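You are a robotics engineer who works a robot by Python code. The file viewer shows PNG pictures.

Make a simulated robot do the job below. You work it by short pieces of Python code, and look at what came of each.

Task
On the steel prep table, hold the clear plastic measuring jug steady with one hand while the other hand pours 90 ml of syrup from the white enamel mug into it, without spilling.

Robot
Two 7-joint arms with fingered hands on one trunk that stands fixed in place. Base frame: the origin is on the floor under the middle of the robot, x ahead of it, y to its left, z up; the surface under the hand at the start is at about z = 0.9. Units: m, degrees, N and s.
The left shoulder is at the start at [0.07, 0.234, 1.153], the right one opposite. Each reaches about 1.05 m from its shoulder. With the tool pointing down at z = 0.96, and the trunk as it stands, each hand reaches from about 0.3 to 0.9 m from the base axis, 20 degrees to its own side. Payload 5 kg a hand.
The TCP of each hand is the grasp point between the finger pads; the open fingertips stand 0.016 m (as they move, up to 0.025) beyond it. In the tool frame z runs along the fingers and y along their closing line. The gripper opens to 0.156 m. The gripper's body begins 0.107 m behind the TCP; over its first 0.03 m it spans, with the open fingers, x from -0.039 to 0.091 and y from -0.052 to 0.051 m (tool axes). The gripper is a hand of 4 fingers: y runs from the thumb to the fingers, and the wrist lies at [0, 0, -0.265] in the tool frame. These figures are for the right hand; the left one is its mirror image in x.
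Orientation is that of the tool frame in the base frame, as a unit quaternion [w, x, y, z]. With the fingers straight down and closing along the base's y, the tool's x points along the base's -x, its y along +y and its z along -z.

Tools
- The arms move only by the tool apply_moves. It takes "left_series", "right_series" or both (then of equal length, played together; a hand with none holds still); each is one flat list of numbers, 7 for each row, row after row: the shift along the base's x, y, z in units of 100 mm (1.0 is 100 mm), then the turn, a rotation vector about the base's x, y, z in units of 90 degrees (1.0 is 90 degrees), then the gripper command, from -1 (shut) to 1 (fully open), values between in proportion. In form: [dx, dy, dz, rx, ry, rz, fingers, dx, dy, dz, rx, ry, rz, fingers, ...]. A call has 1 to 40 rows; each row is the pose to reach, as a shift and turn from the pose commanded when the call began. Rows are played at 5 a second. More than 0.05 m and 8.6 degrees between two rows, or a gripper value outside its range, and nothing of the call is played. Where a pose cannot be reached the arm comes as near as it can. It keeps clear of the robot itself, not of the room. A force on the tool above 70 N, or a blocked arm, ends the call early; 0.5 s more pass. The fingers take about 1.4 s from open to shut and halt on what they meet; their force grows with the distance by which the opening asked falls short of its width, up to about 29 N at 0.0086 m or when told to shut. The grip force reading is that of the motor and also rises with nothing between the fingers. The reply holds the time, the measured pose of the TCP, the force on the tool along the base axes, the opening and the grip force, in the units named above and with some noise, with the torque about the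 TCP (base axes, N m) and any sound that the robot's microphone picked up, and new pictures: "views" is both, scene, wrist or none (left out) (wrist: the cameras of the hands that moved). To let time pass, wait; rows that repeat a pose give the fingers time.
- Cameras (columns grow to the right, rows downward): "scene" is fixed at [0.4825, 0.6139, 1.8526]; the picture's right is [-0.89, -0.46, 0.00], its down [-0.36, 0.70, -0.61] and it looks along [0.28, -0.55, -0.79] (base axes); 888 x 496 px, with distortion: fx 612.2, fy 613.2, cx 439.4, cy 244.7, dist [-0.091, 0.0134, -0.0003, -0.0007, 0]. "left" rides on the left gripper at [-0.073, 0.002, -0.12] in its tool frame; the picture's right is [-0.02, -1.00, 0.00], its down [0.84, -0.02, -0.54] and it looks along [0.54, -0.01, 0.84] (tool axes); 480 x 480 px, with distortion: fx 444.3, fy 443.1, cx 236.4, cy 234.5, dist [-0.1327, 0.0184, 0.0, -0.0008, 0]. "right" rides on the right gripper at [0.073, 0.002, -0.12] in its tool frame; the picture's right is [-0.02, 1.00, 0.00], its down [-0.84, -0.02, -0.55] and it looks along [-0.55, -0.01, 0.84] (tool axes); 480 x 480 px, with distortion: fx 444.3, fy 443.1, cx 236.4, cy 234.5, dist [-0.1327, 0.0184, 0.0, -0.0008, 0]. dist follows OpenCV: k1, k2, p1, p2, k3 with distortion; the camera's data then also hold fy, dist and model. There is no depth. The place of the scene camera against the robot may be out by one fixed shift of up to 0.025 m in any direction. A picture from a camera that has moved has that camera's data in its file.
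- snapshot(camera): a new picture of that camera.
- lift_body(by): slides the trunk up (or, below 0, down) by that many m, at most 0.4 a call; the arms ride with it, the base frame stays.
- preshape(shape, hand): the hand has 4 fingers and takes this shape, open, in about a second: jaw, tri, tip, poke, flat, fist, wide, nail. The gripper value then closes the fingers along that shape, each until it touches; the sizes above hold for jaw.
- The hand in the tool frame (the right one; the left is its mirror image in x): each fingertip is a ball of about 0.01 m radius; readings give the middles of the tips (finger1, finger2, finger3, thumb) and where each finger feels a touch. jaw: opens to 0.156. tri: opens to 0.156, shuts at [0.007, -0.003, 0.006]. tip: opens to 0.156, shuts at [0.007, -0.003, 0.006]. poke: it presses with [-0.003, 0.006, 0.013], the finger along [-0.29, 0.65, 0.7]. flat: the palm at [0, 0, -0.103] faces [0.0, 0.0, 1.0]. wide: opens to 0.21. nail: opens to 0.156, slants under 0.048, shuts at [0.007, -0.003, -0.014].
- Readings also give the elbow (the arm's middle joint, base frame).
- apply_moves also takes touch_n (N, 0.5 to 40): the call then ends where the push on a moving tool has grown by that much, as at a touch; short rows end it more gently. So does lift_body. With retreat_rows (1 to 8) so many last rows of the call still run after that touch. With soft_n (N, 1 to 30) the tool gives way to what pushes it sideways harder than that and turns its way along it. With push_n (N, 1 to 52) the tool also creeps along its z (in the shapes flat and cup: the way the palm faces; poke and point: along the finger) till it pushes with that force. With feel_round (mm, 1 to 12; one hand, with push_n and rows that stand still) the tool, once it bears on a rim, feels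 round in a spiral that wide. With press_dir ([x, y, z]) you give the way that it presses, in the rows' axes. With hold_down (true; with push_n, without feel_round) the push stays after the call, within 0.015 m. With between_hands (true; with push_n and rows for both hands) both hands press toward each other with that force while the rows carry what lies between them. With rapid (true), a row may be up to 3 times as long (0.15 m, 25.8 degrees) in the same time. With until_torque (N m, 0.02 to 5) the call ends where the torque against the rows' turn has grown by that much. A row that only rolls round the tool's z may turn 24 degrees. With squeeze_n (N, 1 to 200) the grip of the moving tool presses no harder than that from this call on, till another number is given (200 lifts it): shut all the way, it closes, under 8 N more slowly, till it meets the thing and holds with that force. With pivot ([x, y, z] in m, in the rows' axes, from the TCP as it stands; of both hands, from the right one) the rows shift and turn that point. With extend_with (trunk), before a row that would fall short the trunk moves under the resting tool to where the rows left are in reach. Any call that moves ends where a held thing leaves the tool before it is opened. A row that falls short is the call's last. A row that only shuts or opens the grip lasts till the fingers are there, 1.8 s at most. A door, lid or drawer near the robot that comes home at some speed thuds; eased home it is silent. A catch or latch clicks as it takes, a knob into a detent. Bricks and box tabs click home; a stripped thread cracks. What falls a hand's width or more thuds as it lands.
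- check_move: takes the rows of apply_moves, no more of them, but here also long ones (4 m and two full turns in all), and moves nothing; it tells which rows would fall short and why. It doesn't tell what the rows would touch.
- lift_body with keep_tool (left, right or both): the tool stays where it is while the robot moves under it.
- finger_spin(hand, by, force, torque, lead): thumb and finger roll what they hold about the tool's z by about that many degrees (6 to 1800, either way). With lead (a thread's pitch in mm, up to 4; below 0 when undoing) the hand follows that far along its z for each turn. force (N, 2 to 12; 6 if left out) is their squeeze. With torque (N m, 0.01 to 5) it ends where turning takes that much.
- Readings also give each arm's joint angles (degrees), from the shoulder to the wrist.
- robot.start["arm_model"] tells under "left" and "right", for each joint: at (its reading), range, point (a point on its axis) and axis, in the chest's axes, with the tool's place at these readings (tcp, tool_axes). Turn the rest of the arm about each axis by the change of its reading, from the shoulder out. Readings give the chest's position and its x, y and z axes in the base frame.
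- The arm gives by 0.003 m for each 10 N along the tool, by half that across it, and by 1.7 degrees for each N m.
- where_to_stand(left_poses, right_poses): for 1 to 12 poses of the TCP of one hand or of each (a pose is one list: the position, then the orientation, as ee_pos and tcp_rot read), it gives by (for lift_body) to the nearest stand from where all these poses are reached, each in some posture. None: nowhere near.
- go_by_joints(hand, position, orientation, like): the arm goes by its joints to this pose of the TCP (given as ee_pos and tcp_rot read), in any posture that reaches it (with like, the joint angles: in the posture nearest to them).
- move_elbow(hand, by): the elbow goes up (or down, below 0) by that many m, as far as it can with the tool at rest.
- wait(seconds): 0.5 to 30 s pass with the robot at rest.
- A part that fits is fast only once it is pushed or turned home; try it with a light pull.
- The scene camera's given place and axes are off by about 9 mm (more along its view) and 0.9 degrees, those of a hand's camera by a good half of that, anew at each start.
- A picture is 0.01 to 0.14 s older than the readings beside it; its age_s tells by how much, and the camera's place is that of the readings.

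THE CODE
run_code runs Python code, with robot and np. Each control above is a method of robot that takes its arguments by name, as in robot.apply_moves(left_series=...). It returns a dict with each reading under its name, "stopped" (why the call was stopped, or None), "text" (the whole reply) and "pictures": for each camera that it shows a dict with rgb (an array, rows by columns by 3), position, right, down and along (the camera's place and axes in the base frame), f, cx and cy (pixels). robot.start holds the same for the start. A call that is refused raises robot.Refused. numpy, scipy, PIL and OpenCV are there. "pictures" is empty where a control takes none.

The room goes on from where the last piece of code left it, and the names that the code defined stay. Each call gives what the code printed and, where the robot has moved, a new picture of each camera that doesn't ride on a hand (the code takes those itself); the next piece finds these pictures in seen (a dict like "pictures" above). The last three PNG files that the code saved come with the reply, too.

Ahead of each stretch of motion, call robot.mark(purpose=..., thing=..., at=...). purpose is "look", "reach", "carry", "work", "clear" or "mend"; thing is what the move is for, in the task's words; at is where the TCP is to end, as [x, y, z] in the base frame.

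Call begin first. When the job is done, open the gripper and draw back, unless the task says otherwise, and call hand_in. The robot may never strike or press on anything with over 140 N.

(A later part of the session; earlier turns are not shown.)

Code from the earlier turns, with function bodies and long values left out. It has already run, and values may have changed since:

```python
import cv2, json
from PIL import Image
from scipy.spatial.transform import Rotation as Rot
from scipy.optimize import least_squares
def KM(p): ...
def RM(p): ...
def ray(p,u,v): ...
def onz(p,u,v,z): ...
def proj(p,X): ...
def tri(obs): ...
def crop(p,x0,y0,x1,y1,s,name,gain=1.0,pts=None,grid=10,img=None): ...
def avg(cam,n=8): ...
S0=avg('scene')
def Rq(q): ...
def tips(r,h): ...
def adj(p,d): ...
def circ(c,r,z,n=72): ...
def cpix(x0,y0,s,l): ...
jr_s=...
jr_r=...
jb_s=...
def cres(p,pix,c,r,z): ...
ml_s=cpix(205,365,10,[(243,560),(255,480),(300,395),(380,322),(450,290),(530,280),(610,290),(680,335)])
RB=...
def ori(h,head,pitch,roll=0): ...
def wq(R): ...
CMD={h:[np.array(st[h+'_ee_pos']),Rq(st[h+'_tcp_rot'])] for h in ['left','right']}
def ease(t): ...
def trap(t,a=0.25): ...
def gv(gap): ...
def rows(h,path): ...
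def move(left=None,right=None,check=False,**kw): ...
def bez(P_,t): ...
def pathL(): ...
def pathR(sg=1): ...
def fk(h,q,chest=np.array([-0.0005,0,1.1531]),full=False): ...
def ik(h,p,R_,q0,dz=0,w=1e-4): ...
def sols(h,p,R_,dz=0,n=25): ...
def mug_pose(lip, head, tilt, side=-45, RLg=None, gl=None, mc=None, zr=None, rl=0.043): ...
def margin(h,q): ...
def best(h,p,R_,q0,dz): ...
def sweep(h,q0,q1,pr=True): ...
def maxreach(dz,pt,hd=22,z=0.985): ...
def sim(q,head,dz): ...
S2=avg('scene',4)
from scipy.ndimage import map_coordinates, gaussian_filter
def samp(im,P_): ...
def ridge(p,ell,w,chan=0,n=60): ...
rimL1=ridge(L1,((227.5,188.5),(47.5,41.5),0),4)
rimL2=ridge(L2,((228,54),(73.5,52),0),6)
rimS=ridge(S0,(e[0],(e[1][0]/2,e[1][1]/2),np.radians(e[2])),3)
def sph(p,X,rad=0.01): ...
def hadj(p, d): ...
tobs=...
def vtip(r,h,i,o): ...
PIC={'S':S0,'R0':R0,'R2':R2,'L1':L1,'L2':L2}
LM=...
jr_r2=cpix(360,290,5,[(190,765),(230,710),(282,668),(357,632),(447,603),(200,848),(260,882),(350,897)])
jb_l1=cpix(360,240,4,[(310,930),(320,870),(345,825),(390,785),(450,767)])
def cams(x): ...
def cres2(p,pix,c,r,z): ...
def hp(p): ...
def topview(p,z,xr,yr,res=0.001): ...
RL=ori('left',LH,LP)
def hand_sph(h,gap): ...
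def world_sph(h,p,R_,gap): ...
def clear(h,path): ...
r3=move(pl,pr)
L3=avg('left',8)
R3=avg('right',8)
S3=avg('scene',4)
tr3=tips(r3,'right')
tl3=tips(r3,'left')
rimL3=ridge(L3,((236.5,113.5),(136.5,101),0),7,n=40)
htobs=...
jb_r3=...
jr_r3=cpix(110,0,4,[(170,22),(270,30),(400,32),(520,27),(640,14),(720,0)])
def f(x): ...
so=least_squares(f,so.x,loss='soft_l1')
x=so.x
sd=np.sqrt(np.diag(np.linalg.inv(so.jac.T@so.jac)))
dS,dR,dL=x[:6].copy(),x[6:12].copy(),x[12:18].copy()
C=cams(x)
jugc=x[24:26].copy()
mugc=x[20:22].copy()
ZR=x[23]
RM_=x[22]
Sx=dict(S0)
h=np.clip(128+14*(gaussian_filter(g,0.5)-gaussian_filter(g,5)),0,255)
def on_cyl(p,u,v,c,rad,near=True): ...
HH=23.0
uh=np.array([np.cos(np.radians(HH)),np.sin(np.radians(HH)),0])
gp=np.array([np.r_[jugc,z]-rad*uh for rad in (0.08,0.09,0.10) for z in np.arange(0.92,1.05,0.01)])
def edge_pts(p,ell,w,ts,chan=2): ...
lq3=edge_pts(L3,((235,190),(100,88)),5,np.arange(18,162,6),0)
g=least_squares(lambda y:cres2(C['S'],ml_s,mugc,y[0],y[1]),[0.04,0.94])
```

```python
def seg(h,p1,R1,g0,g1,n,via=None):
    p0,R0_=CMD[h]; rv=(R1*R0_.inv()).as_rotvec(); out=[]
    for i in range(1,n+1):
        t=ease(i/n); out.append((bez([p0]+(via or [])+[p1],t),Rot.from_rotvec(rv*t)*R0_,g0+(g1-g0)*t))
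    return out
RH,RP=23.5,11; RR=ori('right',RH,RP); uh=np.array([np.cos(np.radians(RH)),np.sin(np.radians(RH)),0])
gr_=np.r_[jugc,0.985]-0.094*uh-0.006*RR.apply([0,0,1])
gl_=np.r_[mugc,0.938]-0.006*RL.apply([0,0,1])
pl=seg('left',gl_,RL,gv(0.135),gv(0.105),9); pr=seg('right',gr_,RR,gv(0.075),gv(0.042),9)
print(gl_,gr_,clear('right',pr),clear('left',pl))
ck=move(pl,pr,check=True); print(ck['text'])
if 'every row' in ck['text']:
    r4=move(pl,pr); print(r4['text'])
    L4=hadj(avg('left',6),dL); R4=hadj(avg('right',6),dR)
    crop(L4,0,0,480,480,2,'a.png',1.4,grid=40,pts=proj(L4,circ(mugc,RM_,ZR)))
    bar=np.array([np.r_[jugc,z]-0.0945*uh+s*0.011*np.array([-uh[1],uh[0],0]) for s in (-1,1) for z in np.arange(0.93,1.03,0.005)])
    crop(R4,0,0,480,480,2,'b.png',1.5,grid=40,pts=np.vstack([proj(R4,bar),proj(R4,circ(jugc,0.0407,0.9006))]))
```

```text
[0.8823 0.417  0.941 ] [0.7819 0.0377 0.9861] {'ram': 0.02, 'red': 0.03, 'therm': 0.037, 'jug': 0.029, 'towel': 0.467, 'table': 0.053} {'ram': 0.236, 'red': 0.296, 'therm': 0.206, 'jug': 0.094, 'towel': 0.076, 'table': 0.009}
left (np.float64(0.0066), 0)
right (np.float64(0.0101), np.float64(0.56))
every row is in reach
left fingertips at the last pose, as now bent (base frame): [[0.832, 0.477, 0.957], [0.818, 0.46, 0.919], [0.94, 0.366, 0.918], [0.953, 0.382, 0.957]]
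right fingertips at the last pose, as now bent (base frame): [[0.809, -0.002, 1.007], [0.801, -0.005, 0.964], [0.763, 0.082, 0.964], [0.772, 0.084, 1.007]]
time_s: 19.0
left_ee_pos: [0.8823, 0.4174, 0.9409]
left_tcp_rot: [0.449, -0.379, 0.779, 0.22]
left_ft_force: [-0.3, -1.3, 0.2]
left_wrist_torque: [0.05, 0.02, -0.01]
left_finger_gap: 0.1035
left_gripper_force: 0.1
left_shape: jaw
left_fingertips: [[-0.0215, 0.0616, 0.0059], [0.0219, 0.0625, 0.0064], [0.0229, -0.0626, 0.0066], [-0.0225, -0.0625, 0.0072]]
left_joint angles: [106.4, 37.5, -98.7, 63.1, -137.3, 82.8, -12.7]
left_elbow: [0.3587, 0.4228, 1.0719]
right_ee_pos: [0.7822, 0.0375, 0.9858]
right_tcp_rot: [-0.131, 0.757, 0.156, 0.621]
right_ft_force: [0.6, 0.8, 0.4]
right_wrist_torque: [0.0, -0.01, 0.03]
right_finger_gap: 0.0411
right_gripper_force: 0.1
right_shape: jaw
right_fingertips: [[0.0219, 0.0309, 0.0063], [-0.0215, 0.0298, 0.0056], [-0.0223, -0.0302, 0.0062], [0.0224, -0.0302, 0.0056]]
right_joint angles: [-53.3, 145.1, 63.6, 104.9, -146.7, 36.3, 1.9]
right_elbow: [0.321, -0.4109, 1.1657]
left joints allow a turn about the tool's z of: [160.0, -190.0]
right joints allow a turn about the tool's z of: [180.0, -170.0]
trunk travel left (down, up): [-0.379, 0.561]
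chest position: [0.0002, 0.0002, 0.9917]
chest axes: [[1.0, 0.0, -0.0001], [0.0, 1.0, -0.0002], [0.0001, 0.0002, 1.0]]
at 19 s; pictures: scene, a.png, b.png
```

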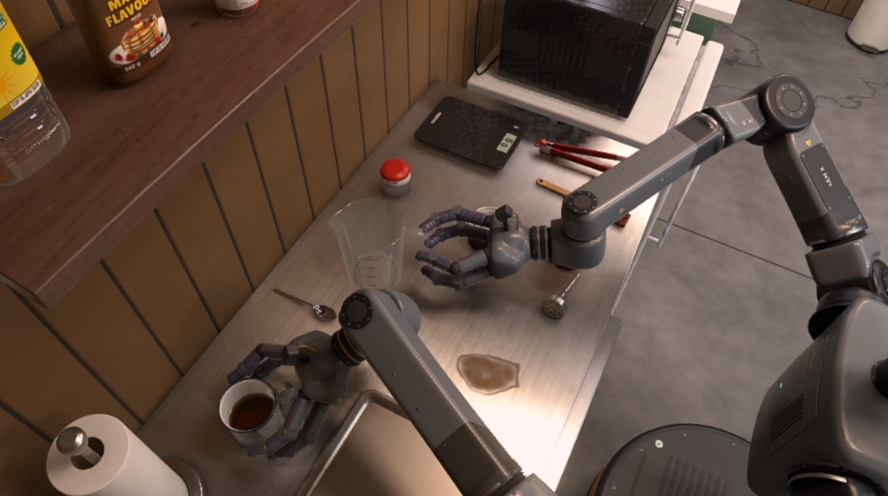

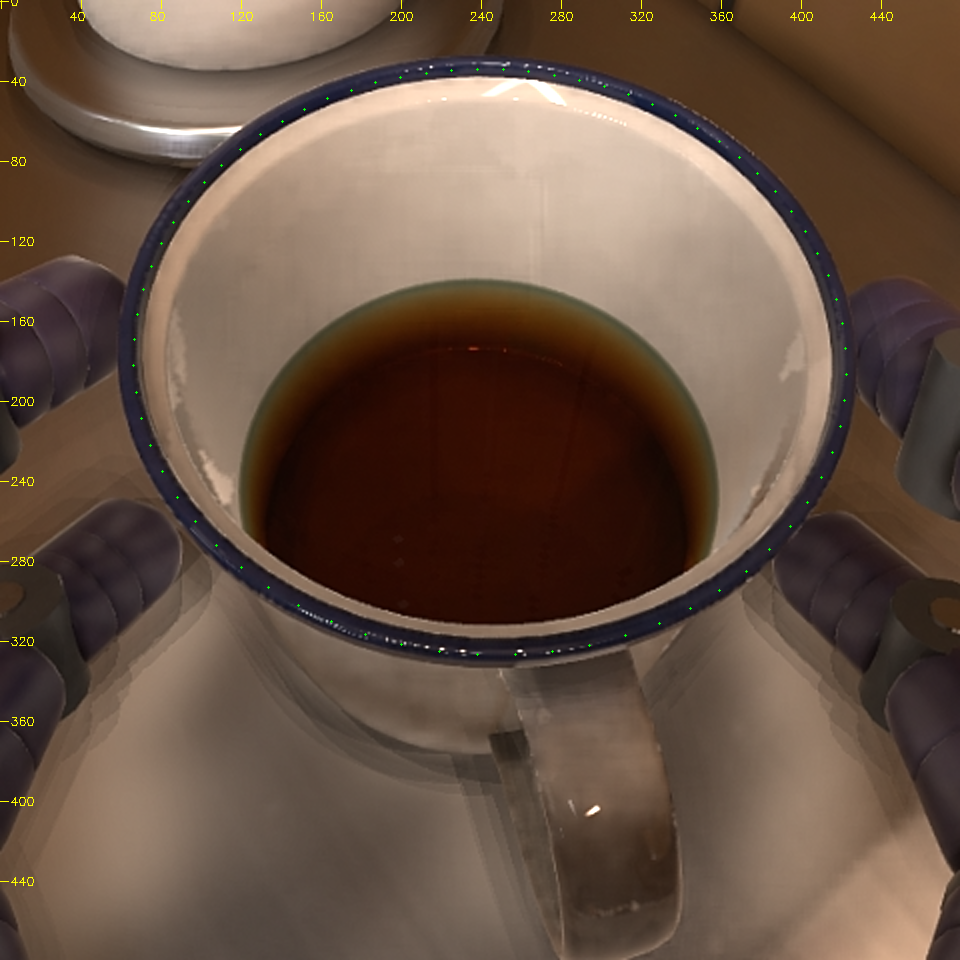

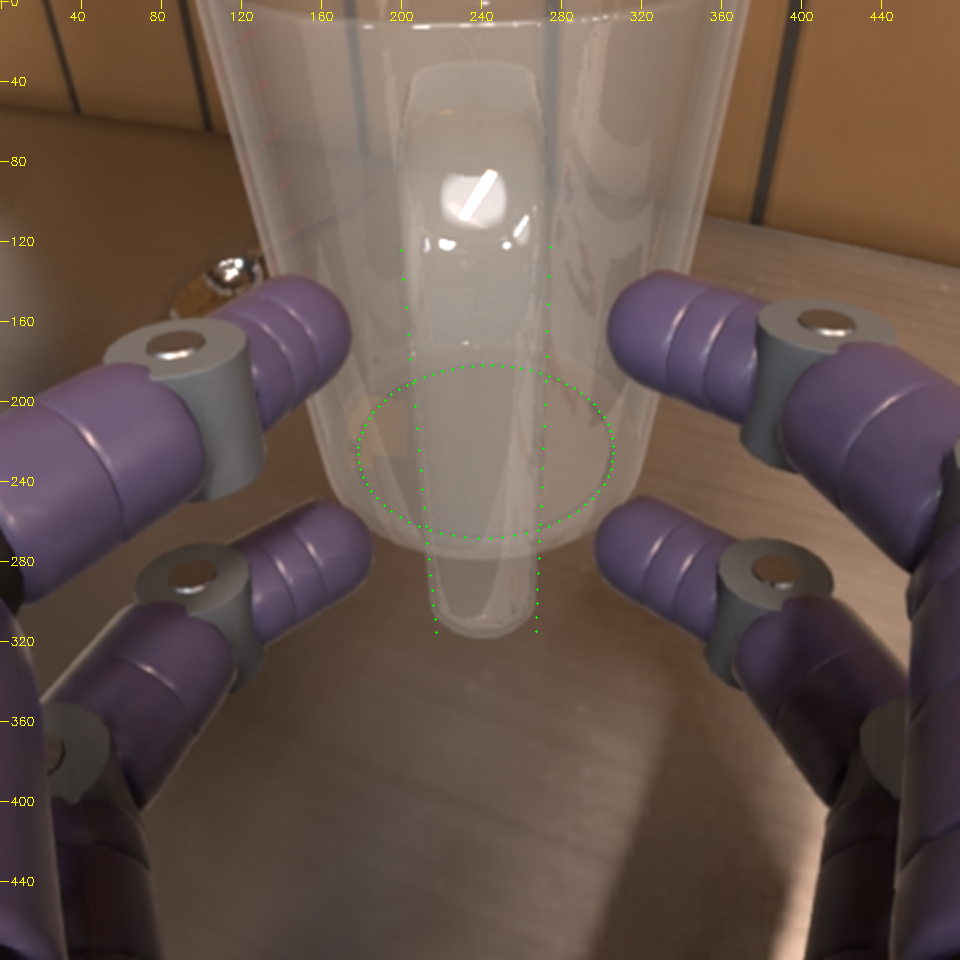

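```python
X,e=tri([(C['R3'],226,244),(R4,242,318)]); print(X,e,np.linalg.norm(X[:2]-jugc))
rad=np.linalg.norm(X[:2]-jugc)
if 0.086<rad<0.103:
    r5=move([(gl_,RL,-1.0)],[(gr_,RR,-1.0)],squeeze_n=20); print(r5['text'])
    L5=hadj(avg('left',8),dL); R5=hadj(avg('right',8),dR)
    crop(L5,0,0,480,480,2,'a.png',1.4,grid=40,pts=proj(L5,circ(mugc,RM_,ZR)))
    crop(R5,0,0,480,480,2,'b.png',1.5,grid=40,pts=np.vstack([proj(R5,bar),proj(R5,circ(jugc,0.0407,0.9006))]))
```

```text
[0.7861 0.0401 0.9289] [array([ 0.5, -0.1]), array([-0.5,  0.1])] 0.09505339071851916
time_s: 21.9
left_ee_pos: [0.8832, 0.4172, 0.9402]
left_tcp_rot: [0.448, -0.38, 0.779, 0.219]
left_ft_force: [0.5, 0.2, 0.1]
left_mean force: [0.17, 0.23, 0.19]
left_wrist_torque: [-0.03, 0.03, 0.03]
left_finger_gap: 0.0705
left_gripper_force: 19.8
left_shape: jaw
left_fingertips: [[-0.0216, 0.0453, 0.0056], [0.0211, 0.046, 0.0056], [0.0214, -0.0456, 0.0061], [-0.0224, -0.0445, 0.0063]]
left_touch: [[-0.0203, 0.0392, 0.0051], [0.021, 0.0384, 0.0064], [0.0216, -0.0383, 0.0065], [-0.0213, -0.0379, 0.0046]]
left_joint angles: [106.4, 37.4, -98.6, 63.0, -137.2, 82.8, -12.8]
left_elbow: [0.3585, 0.4232, 1.0705]
right_ee_pos: [0.7822, 0.0373, 0.9861]
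right_tcp_rot: [-0.131, 0.759, 0.157, 0.618]
right_ft_force: [0.0, -0.3, -0.1]
right_mean force: [-0.06, 0.07, 0.16]
right_wrist_torque: [-0.04, 0.12, 0.03]
right_finger_gap: 0.0128
right_gripper_force: 19.9
right_shape: jaw
right_fingertips: [[0.0221, 0.0072, 0.0017], [-0.0223, 0.0154, 0.0044], [-0.0223, -0.0124, 0.0035], [0.0216, -0.007, 0.002]]
right_touch: [-, [-0.0198, 0.0115, 0.014], [-0.0212, -0.009, 0.0134], -]
right_joint angles: [-53.0, 145.2, 63.4, 104.8, -146.0, 36.1, 1.5]
right_elbow: [0.3248, -0.4097, 1.1644]
left joints allow a turn about the tool's z of: [160.0, -190.0]
right joints allow a turn about the tool's z of: [180.0, -170.0]
trunk travel left (down, up): [-0.379, 0.561]
chest position: [0.001, -0.0001, 0.9922]
chest axes: [[1.0, 0.0, -0.0005], [0.0, 1.0, -0.0002], [0.0005, 0.0002, 1.0]]
at 22 s; pictures: scene, a.png, b.png
```

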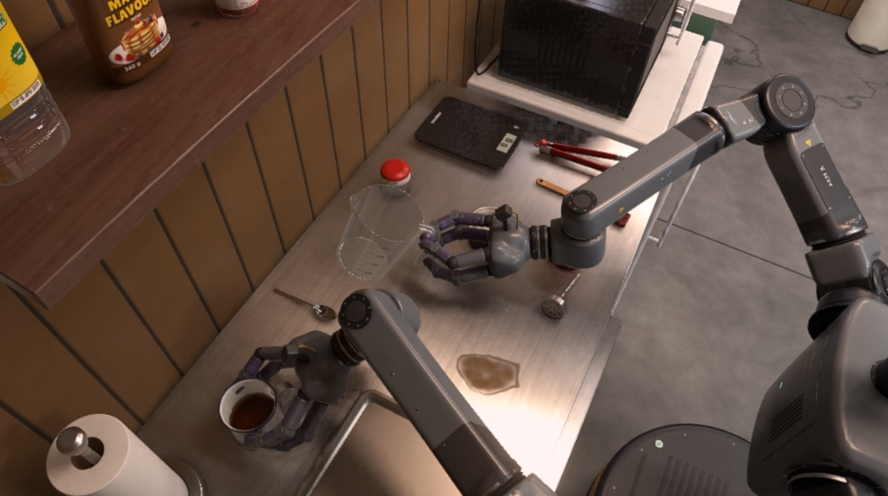

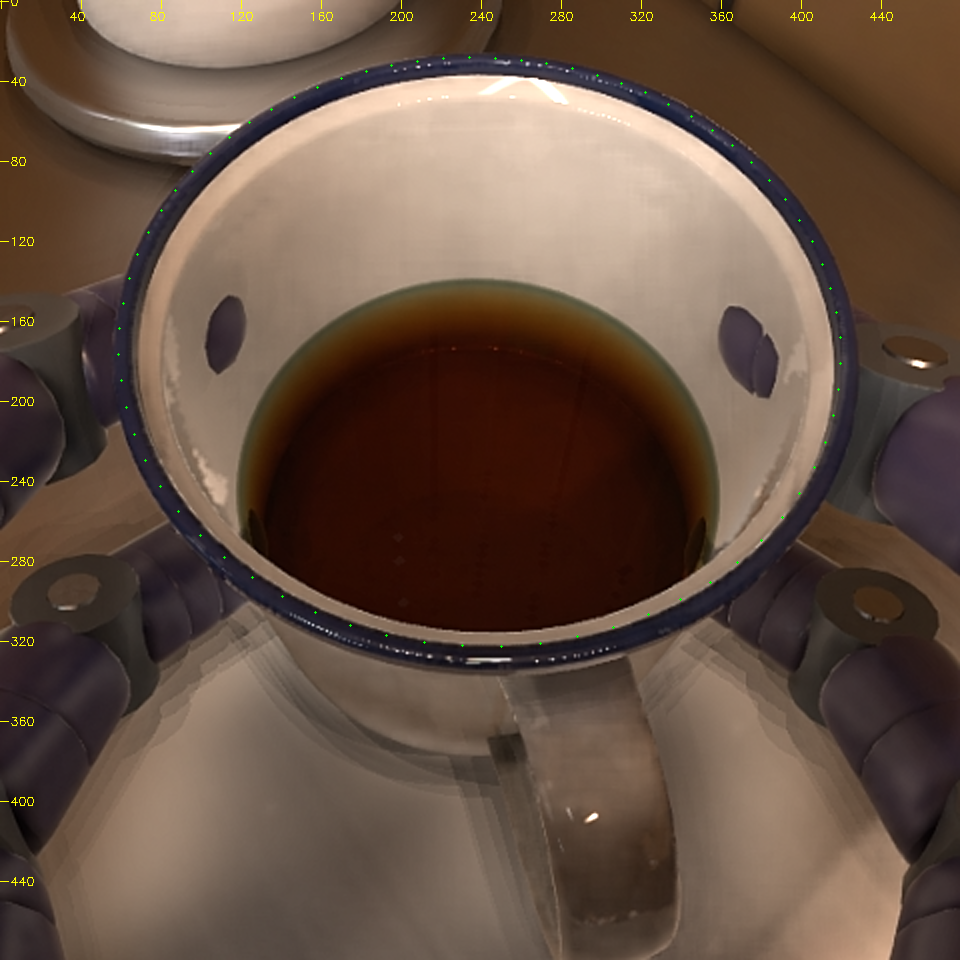

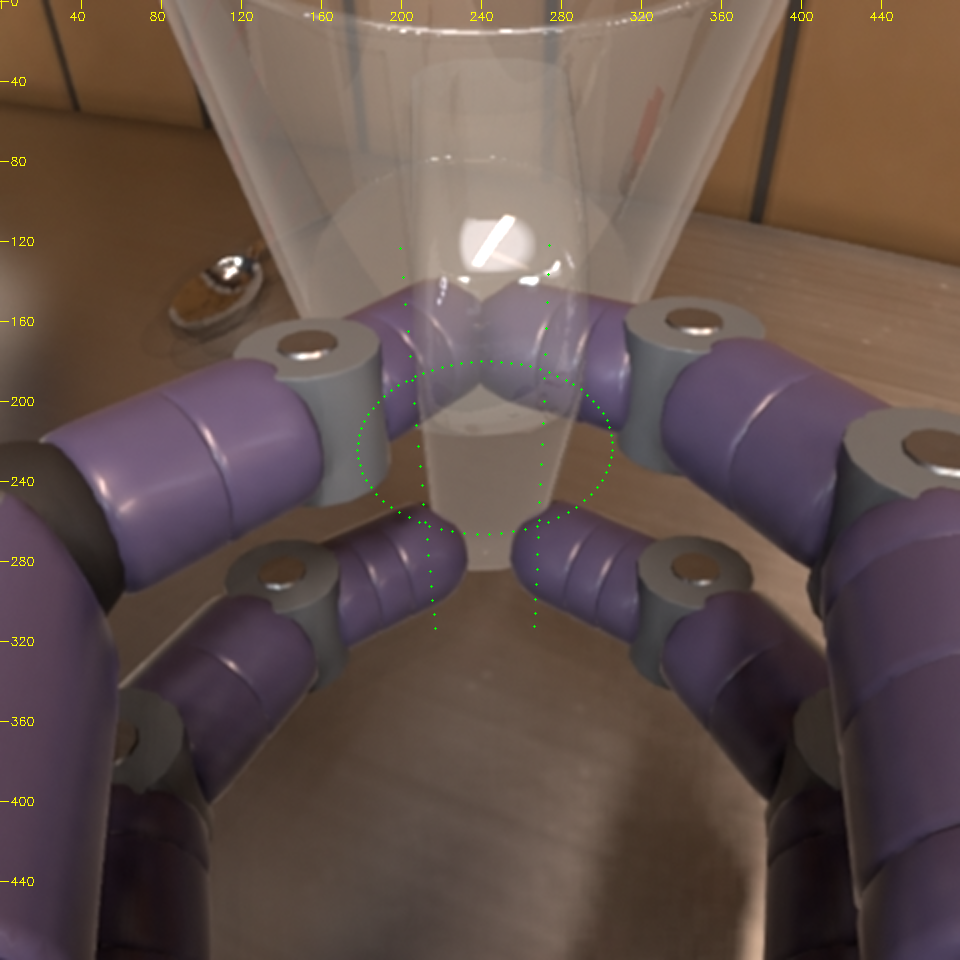

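```python
S5=adj(avg('scene',10),dS)
g=S5['rgb'].mean(2); h=np.clip(128+12*(gaussian_filter(g,0.5)-gaussian_filter(g,5)),0,255)
crop(S5,325,170,455,295,8,'a.png',1.5)
crop(S5,325,170,455,295,8,'b.png',1,img=np.dstack([h]*3))
g=R5['rgb'].mean(2); h=np.clip(128+8*(gaussian_filter(g,0.6)-gaussian_filter(g,8)),0,255)
crop(R5,80,0,400,320,3,'c.png',1,grid=20,img=np.dstack([h]*3));
```

```text
at 22 s; pictures: a.png, b.png, c.png
```

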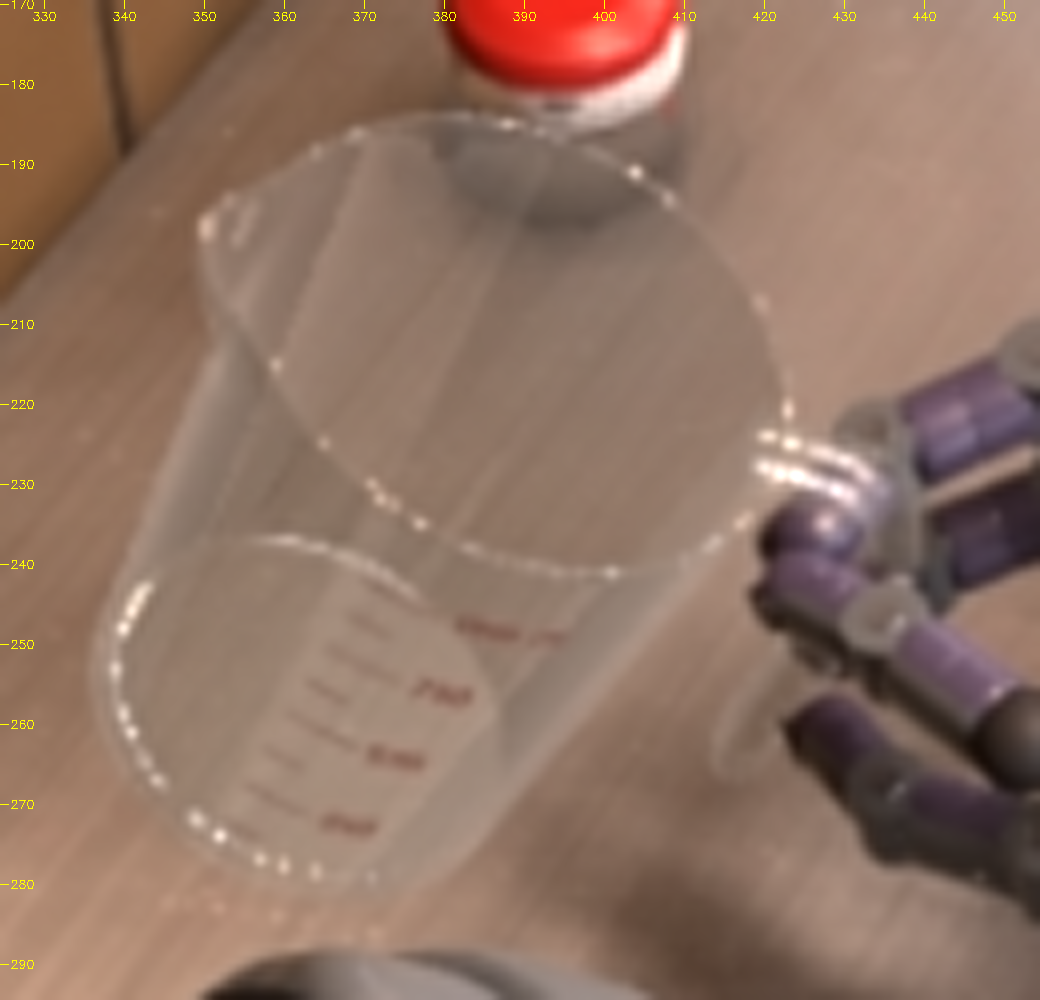

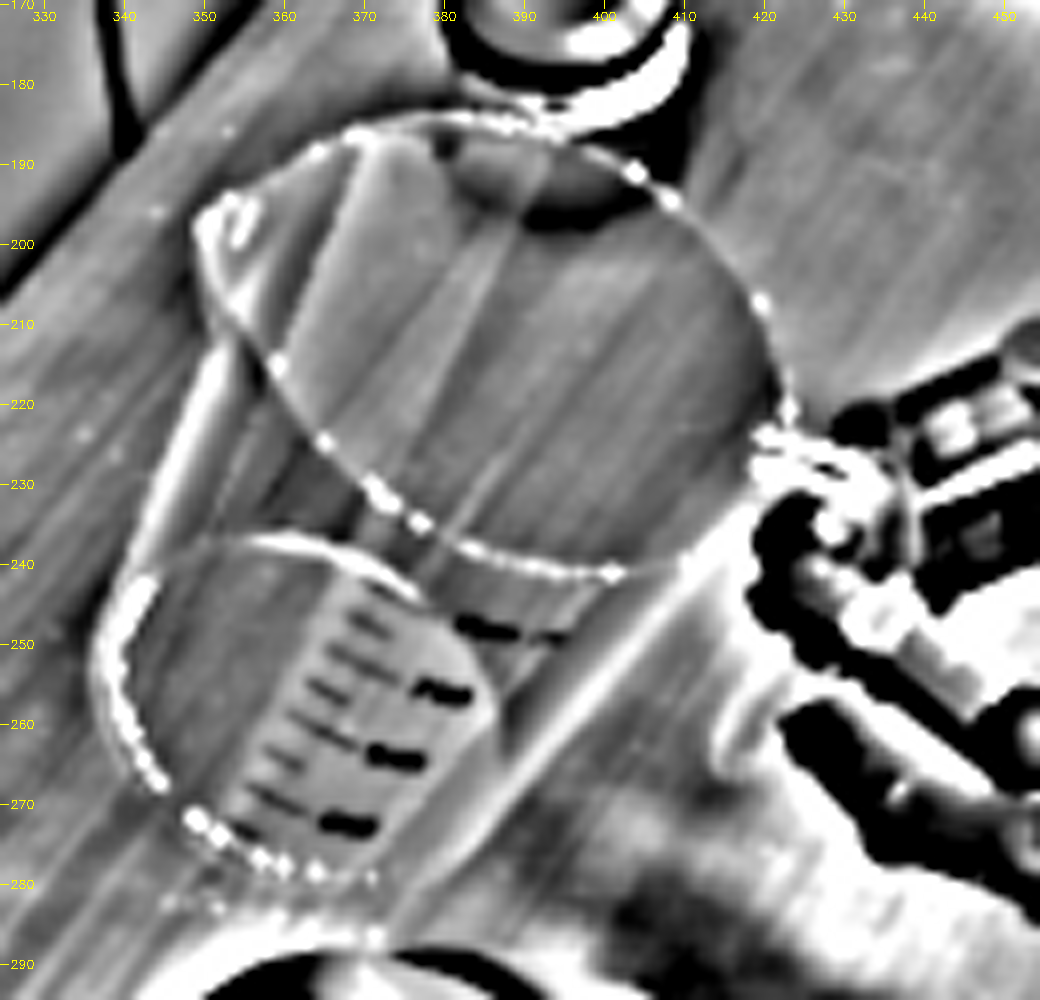

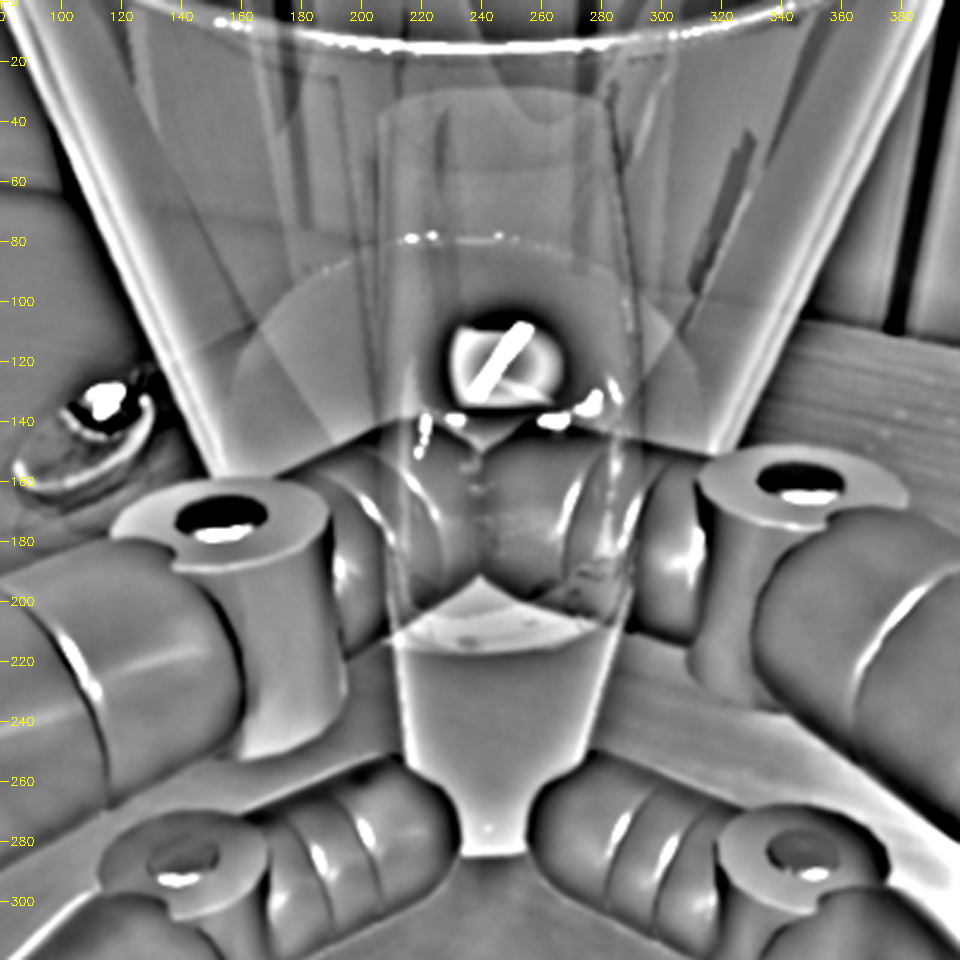

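```python
fl_r3=cpix(110,0,4,[(347,563),(416,546),(455,542),(505,541),(558,551),(240,645),(285,595),(620,575),(685,625)])
g=least_squares(lambda y:cres2(C['R3'],fl_r3,jugc,y[0],y[1]),[0.047,0.905]);print('floor edge',g.x,g.fun.std())
FR,FZ=g.x
def rays(p,pix):
    pix=np.array(pix,float); n=cv2.undistortPointsIter(pix[:,None,:],KM(p),np.array(p['dist']),None,None,(3,50,1e-9))[:,0]
    return np.c_[n,np.ones(len(n))]@RM(p)
def cres3(p,pix,c,nrm,r):
    d=rays(p,pix);o=p['position'];X=o+d*(((c-o)@nrm)/(d@nrm))[:,None]; return np.linalg.norm(X-c,axis=1)-r
rim5s=cpix(325,170,8,[(357,133),(510,124),(635,172),(669,200),(760,302),(788,410),(741,523),(711,546),(611,573),(557,572),(472,548),(421,523),(380,495),(325,441)])
fl5s=cpix(325,170,8,[(143,590),(123,628),(116,668),(123,713),(133,734),(157,779),(196,819),(220,835),(260,859),(285,866),(316,872),(290,541),(350,556),(410,590)])
rim5r=cpix(80,0,3,[(222,23),(340,40),(480,47),(600,44),(675,34),(790,7)])
fl5r=cpix(80,0,3,[(235,385),(265,325),(325,268),(412,238),(498,236),(590,262),(655,310),(698,380)])
ZT=0.899
def fj(y):
    n=np.array([y[3],y[4],1]);n/=np.linalg.norm(n); b=y[:3]
    return np.r_[cres3(S5,rim5s,b+n*(1.0458-ZT),n,0.0589),cres3(R5,rim5r,b+n*(1.0458-ZT),n,0.0589),cres3(S5,fl5s,b+n*(FZ-ZT),n,FR),cres3(R5,fl5r,b+n*(FZ-ZT),n,FR)]
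g=least_squares(fj,[0.9,0.09,0.93,-0.4,-0.15],loss='soft_l1',f_scale=1e-3); y=g.x; n5=np.array([y[3],y[4],1]);n5/=np.linalg.norm(n5); b5=y[:3]
print(b5,n5,'tilt',np.degrees(np.arccos(n5[2])),'dir',np.degrees(np.arctan2(n5[1],n5[0])),g.fun.round(4))
print('lowest base edge z',b5[2]-0.046*np.sqrt(1-n5[2]**2))
```

```text
floor edge [0.045  0.9073] 0.0005647576565374524
[0.8915 0.0896 0.9442] [-0.3546 -0.1902  0.9155] tilt 23.725604096290215 dir -151.78660446276058 [-0.0004 -0.0006  0.0003 -0.0007  0.0001 -0.0005 -0.0006 -0.0005 -0.0005  0.     -0.      0.0001  0.0001 -0.0002  0.0006 -0.0001 -0.0004  0.
  0.0002  0.0006 -0.     -0.0002 -0.0001 -0.0002 -0.0007  0.      0.0002 -0.0001  0.0008  0.0004  0.0003 -0.0001  0.0003  0.0005  0.0011  0.0005
  0.0006 -0.0003 -0.0005  0.0004  0.0013  0.0024]
lowest base edge z 0.9257069768085655
at 22 s; pictures: none, as the robot has not moved
```

```python
ax=np.cross(n5,[0,0,1.]); D=Rot.from_rotvec(ax/np.linalg.norm(ax)*np.arccos(n5[2]))
pm=np.array(r5['right_ee_pos']); Rm=Rq(r5['right_tcp_rot'])
pt=np.r_[jugc,ZT]+D.apply(pm-b5); pt=pt+(CMD['right'][0]-pm); Rt=D*CMD['right'][1]
print(pt,(Rt*RB['right'].inv()).as_euler('ZYX',degrees=True))
pr=seg('right',pt+[0,0,0.003],Rt,-1,-1,10)+[(pt+[0,0,dz],Rt,-1) for dz in (0.0015,0.0,-0.0015)]
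ck=move(None,pr,check=True); print(ck['text'])
if 'every row' in ck['text']:
    robot.mark(purpose='mend',thing='clear plastic measuring jug',at=[float(v) for v in pt])
    r6=move(None,pr,touch_n=3); print(r6['text'])
    R6=hadj(avg('right',8),dR); S6=adj(avg('scene',8),dS)
    crop(R6,0,0,480,480,2,'b.png',1.5,grid=40,pts=np.vstack([proj(R6,circ(jugc,0.0589,1.0458)),proj(R6,circ(jugc,FR,FZ))]))
    crop(S6,315,180,455,305,7,'a.png',1.5,pts=np.vstack([proj(S6,circ(jugc,0.0589,1.0458)),proj(S6,circ(jugc,0.0407,0.9006))]))
```

```text
[0.7877 0.0384 0.9861] [22.5876 34.6325 -2.3029]
right (np.float64(0.0015), np.float64(3.51))
every row is in reach
right fingertips at the last pose, as now bent (base frame): [[0.802, 0.037, 1.002], [0.785, 0.02, 0.964], [0.774, 0.044, 0.964], [0.797, 0.05, 1.001]]
time_s: 24.8
left_ee_pos: [0.883, 0.4171, 0.9403]
left_tcp_rot: [0.448, -0.38, 0.779, 0.22]
left_ft_force: [0.6, -0.1, -0.5]
left_wrist_torque: [-0.04, 0.01, -0.01]
left_finger_gap: 0.0705
left_gripper_force: 19.8
left_shape: jaw
left_fingertips: [[-0.0216, 0.0453, 0.0056], [0.0211, 0.046, 0.0056], [0.0214, -0.0456, 0.0061], [-0.0224, -0.0445, 0.0063]]
left_touch: [[-0.0211, 0.0392, 0.0049], [0.0211, 0.0391, 0.0074], [0.0204, -0.0389, 0.0074], [-0.0211, -0.0379, 0.0038]]
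left_joint angles: [106.4, 37.4, -98.6, 63.0, -137.2, 82.8, -12.8]
left_elbow: [0.3567, 0.4193, 1.0716]
right_ee_pos: [0.7877, 0.0374, 0.9858]
right_tcp_rot: [-0.084, 0.864, 0.191, 0.459]
right_ft_force: [-0.6, -0.3, 1.2]
right_wrist_torque: [-0.03, 0.03, 0.02]
right_finger_gap: 0.0128
right_gripper_force: 20.1
right_shape: jaw
right_fingertips: [[0.0221, 0.0072, 0.0017], [-0.0223, 0.0154, 0.0044], [-0.0223, -0.0124, 0.0035], [0.0216, -0.007, 0.002]]
right_touch: [-, [-0.0192, 0.0119, 0.0137], [-0.0201, -0.0087, 0.0133], -]
right_joint angles: [-63.4, 146.6, 78.9, 87.7, -102.0, 48.5, -49.9]
right_elbow: [0.351, -0.3999, 1.1268]
right joints allow a turn about the tool's z of: [220.0, -120.0]
trunk travel left (down, up): [-0.379, 0.561]
chest position: [0.0007, -0.0005, 0.9917]
chest axes: [[1.0, -0.0001, -0.0004], [0.0001, 1.0, -0.0001], [0.0004, 0.0001, 1.0]]
at 25 s; pictures: scene, b.png, a.png
```

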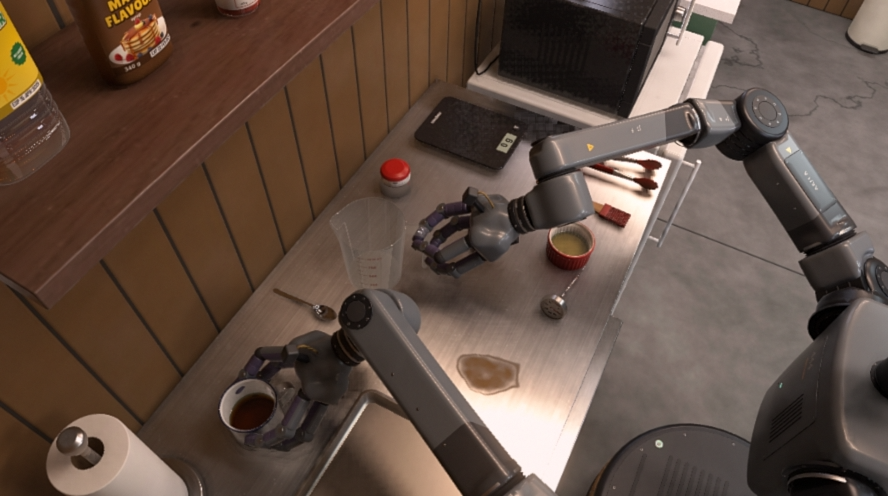

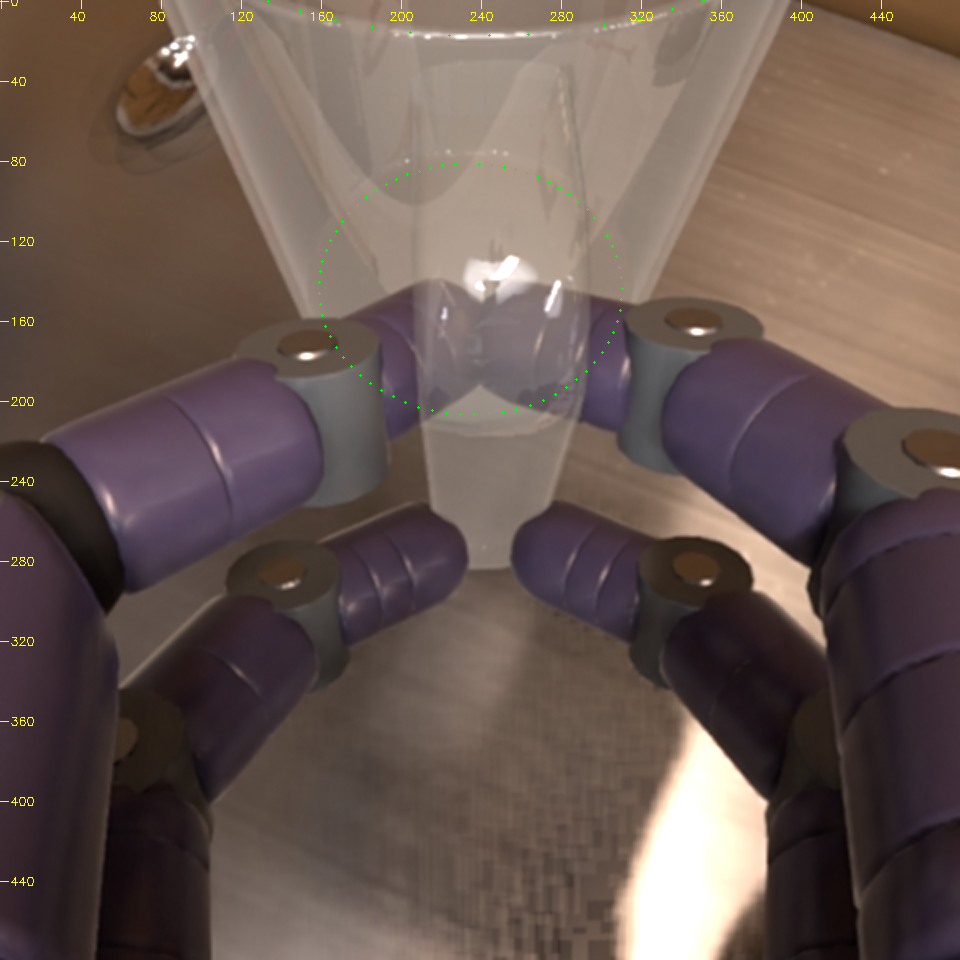

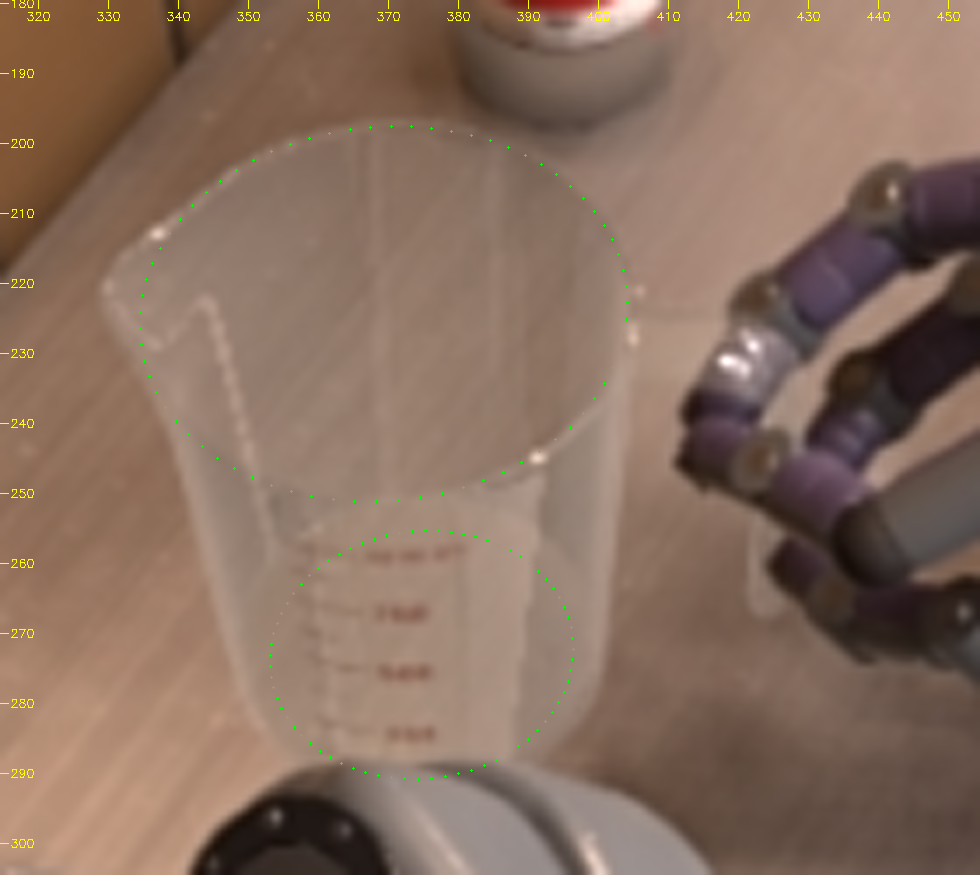

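```python
def hpim(p,k=10,s=6):
    g=p['rgb'].mean(2); h=np.clip(128+k*(gaussian_filter(g,0.5)-gaussian_filter(g,s)),0,255); return np.dstack([h]*3)
a=crop(S0,320,190,430,300,5,'t.png',1,img=hpim(S0,14)); b=crop(S6,320,190,430,300,5,'t.png',1,img=hpim(S6,14))
Image.fromarray(np.hstack([a,b])).save('a.png')
crop(R6,80,0,400,320,3,'b.png',1,grid=20,img=hpim(R6,8,8),pts=np.vstack([proj(R6,circ(jugc,0.0589,1.0458)),proj(R6,circ(jugc,FR,FZ))]))
for nm,(x0,y0,x1,y1) in {'rimfar':(350,192,385,206),'text1000':(362,255,382,263),'t750':(364,264,378,271),'t500':(364,272,378,280),'t250':(365,281,379,288),'wallL':(338,250,350,275),'wallR':(397,245,408,280),'spout':(324,212,340,232)}.items():
    A=hpim(S0)[...,0];B=hpim(S6)[...,0]; yy,xx=np.mgrid[y0:y1,x0:x1]; bestv=(-2,)
    for dx in np.arange(-3,3.1,0.2):
        for dy in np.arange(-3,3.1,0.2):
            c=np.corrcoef(A[y0:y1,x0:x1].ravel(),samp(B,np.dstack([xx+dx,yy+dy])).ravel())[0,1]
            if c>bestv[0]: bestv=(c,dx,dy)
    print(nm,np.round(bestv,2))
```

```text
rimfar [ 0.95  0.6  -0.6 ]
text1000 [ 0.67  1.6  -0.4 ]
t750 [ 0.97  1.6  -0.6 ]
t500 [ 0.96  1.4  -0.8 ]
t250 [ 0.87  1.   -0.8 ]
wallL [ 0.98  0.4  -0.2 ]
wallR [0.83 0.   0.2 ]
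spout [ 0.94  1.   -0.4 ]
at 25 s; pictures: t.png, a.png, b.png
```

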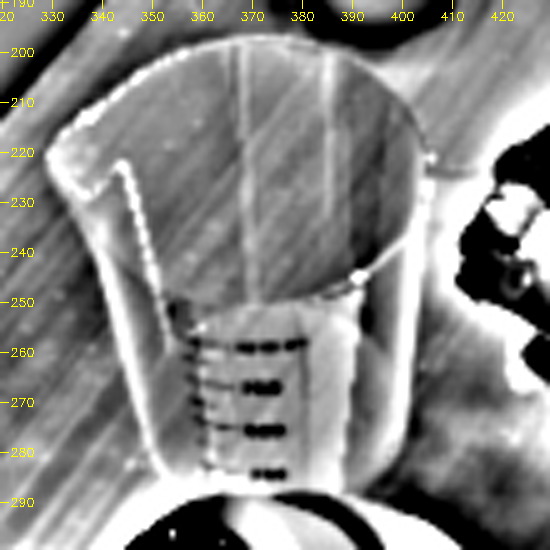

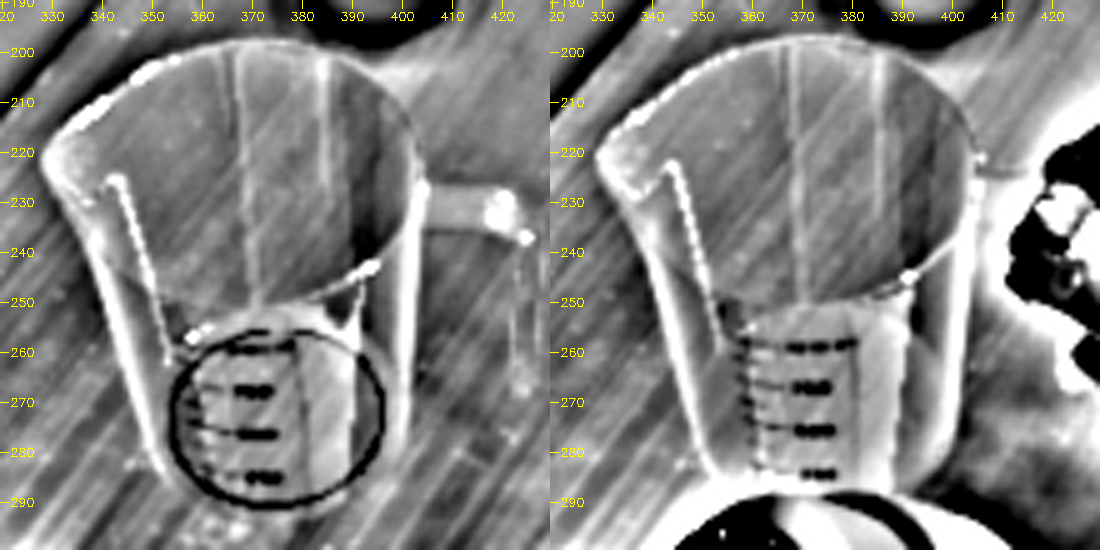

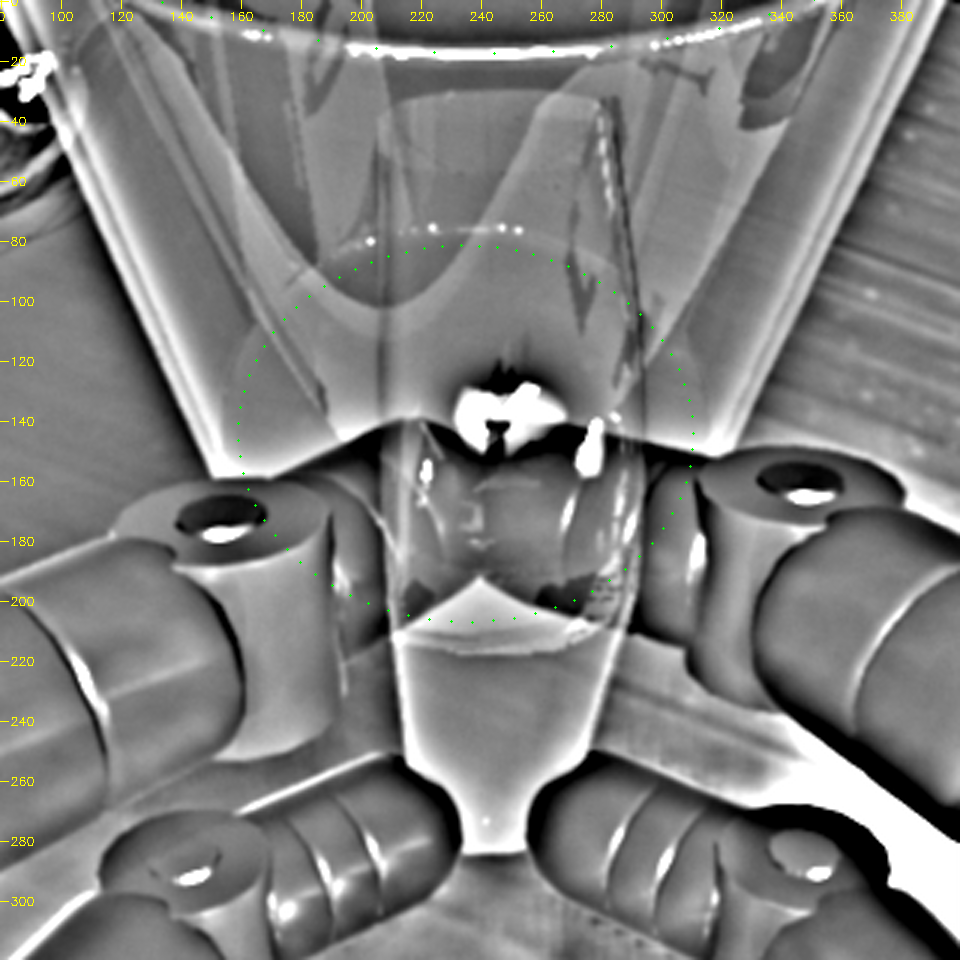

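```python
w=robot.wait(seconds=2); print(w['text'])
```

```text
time_s: 26.8
left_ee_pos: [0.8829, 0.4171, 0.9404]
left_tcp_rot: [0.447, -0.38, 0.779, 0.22]
left_ft_force: [0.3, -0.8, 0.1]
left_mean force: [0.37, -0.14, 0.0]
left_wrist_torque: [-0.03, 0.02, 0.02]
left_finger_gap: 0.0705
left_gripper_force: 19.6
left_shape: jaw
left_fingertips: [[-0.0216, 0.0453, 0.0056], [0.0211, 0.046, 0.0056], [0.0214, -0.0456, 0.0061], [-0.0224, -0.0445, 0.0063]]
left_touch: [[-0.0216, 0.0387, 0.0048], [0.0211, 0.0384, 0.0068], [0.0218, -0.0392, 0.007], [-0.0204, -0.0379, 0.0043]]
left_joint angles: [106.4, 37.4, -98.6, 63.0, -137.3, 82.8, -12.8]
left_elbow: [0.3567, 0.4193, 1.0716]
right_ee_pos: [0.7874, 0.0372, 0.9855]
right_tcp_rot: [-0.082, 0.863, 0.189, 0.46]
right_ft_force: [0.0, -0.9, 1.7]
right_mean force: [-0.39, -0.52, 1.71]
right_wrist_torque: [0.01, 0.0, -0.01]
right_finger_gap: 0.0128
right_gripper_force: 19.8
right_shape: jaw
right_fingertips: [[0.0221, 0.0072, 0.0017], [-0.0223, 0.0154, 0.0044], [-0.0223, -0.0124, 0.0035], [0.0216, -0.007, 0.002]]
right_touch: [-, [-0.0193, 0.0124, 0.0141], [-0.021, -0.0096, 0.013], -]
right_joint angles: [-63.4, 146.5, 78.8, 87.8, -102.2, 48.5, -49.8]
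right_elbow: [0.3513, -0.401, 1.1264]
trunk travel left (down, up): [-0.379, 0.561]
chest position: [0.0006, -0.0005, 0.9917]
chest axes: [[1.0, 0.0, -0.0002], [0.0, 1.0, -0.0001], [0.0002, 0.0001, 1.0]]
at 27 s; pictures: scene
```

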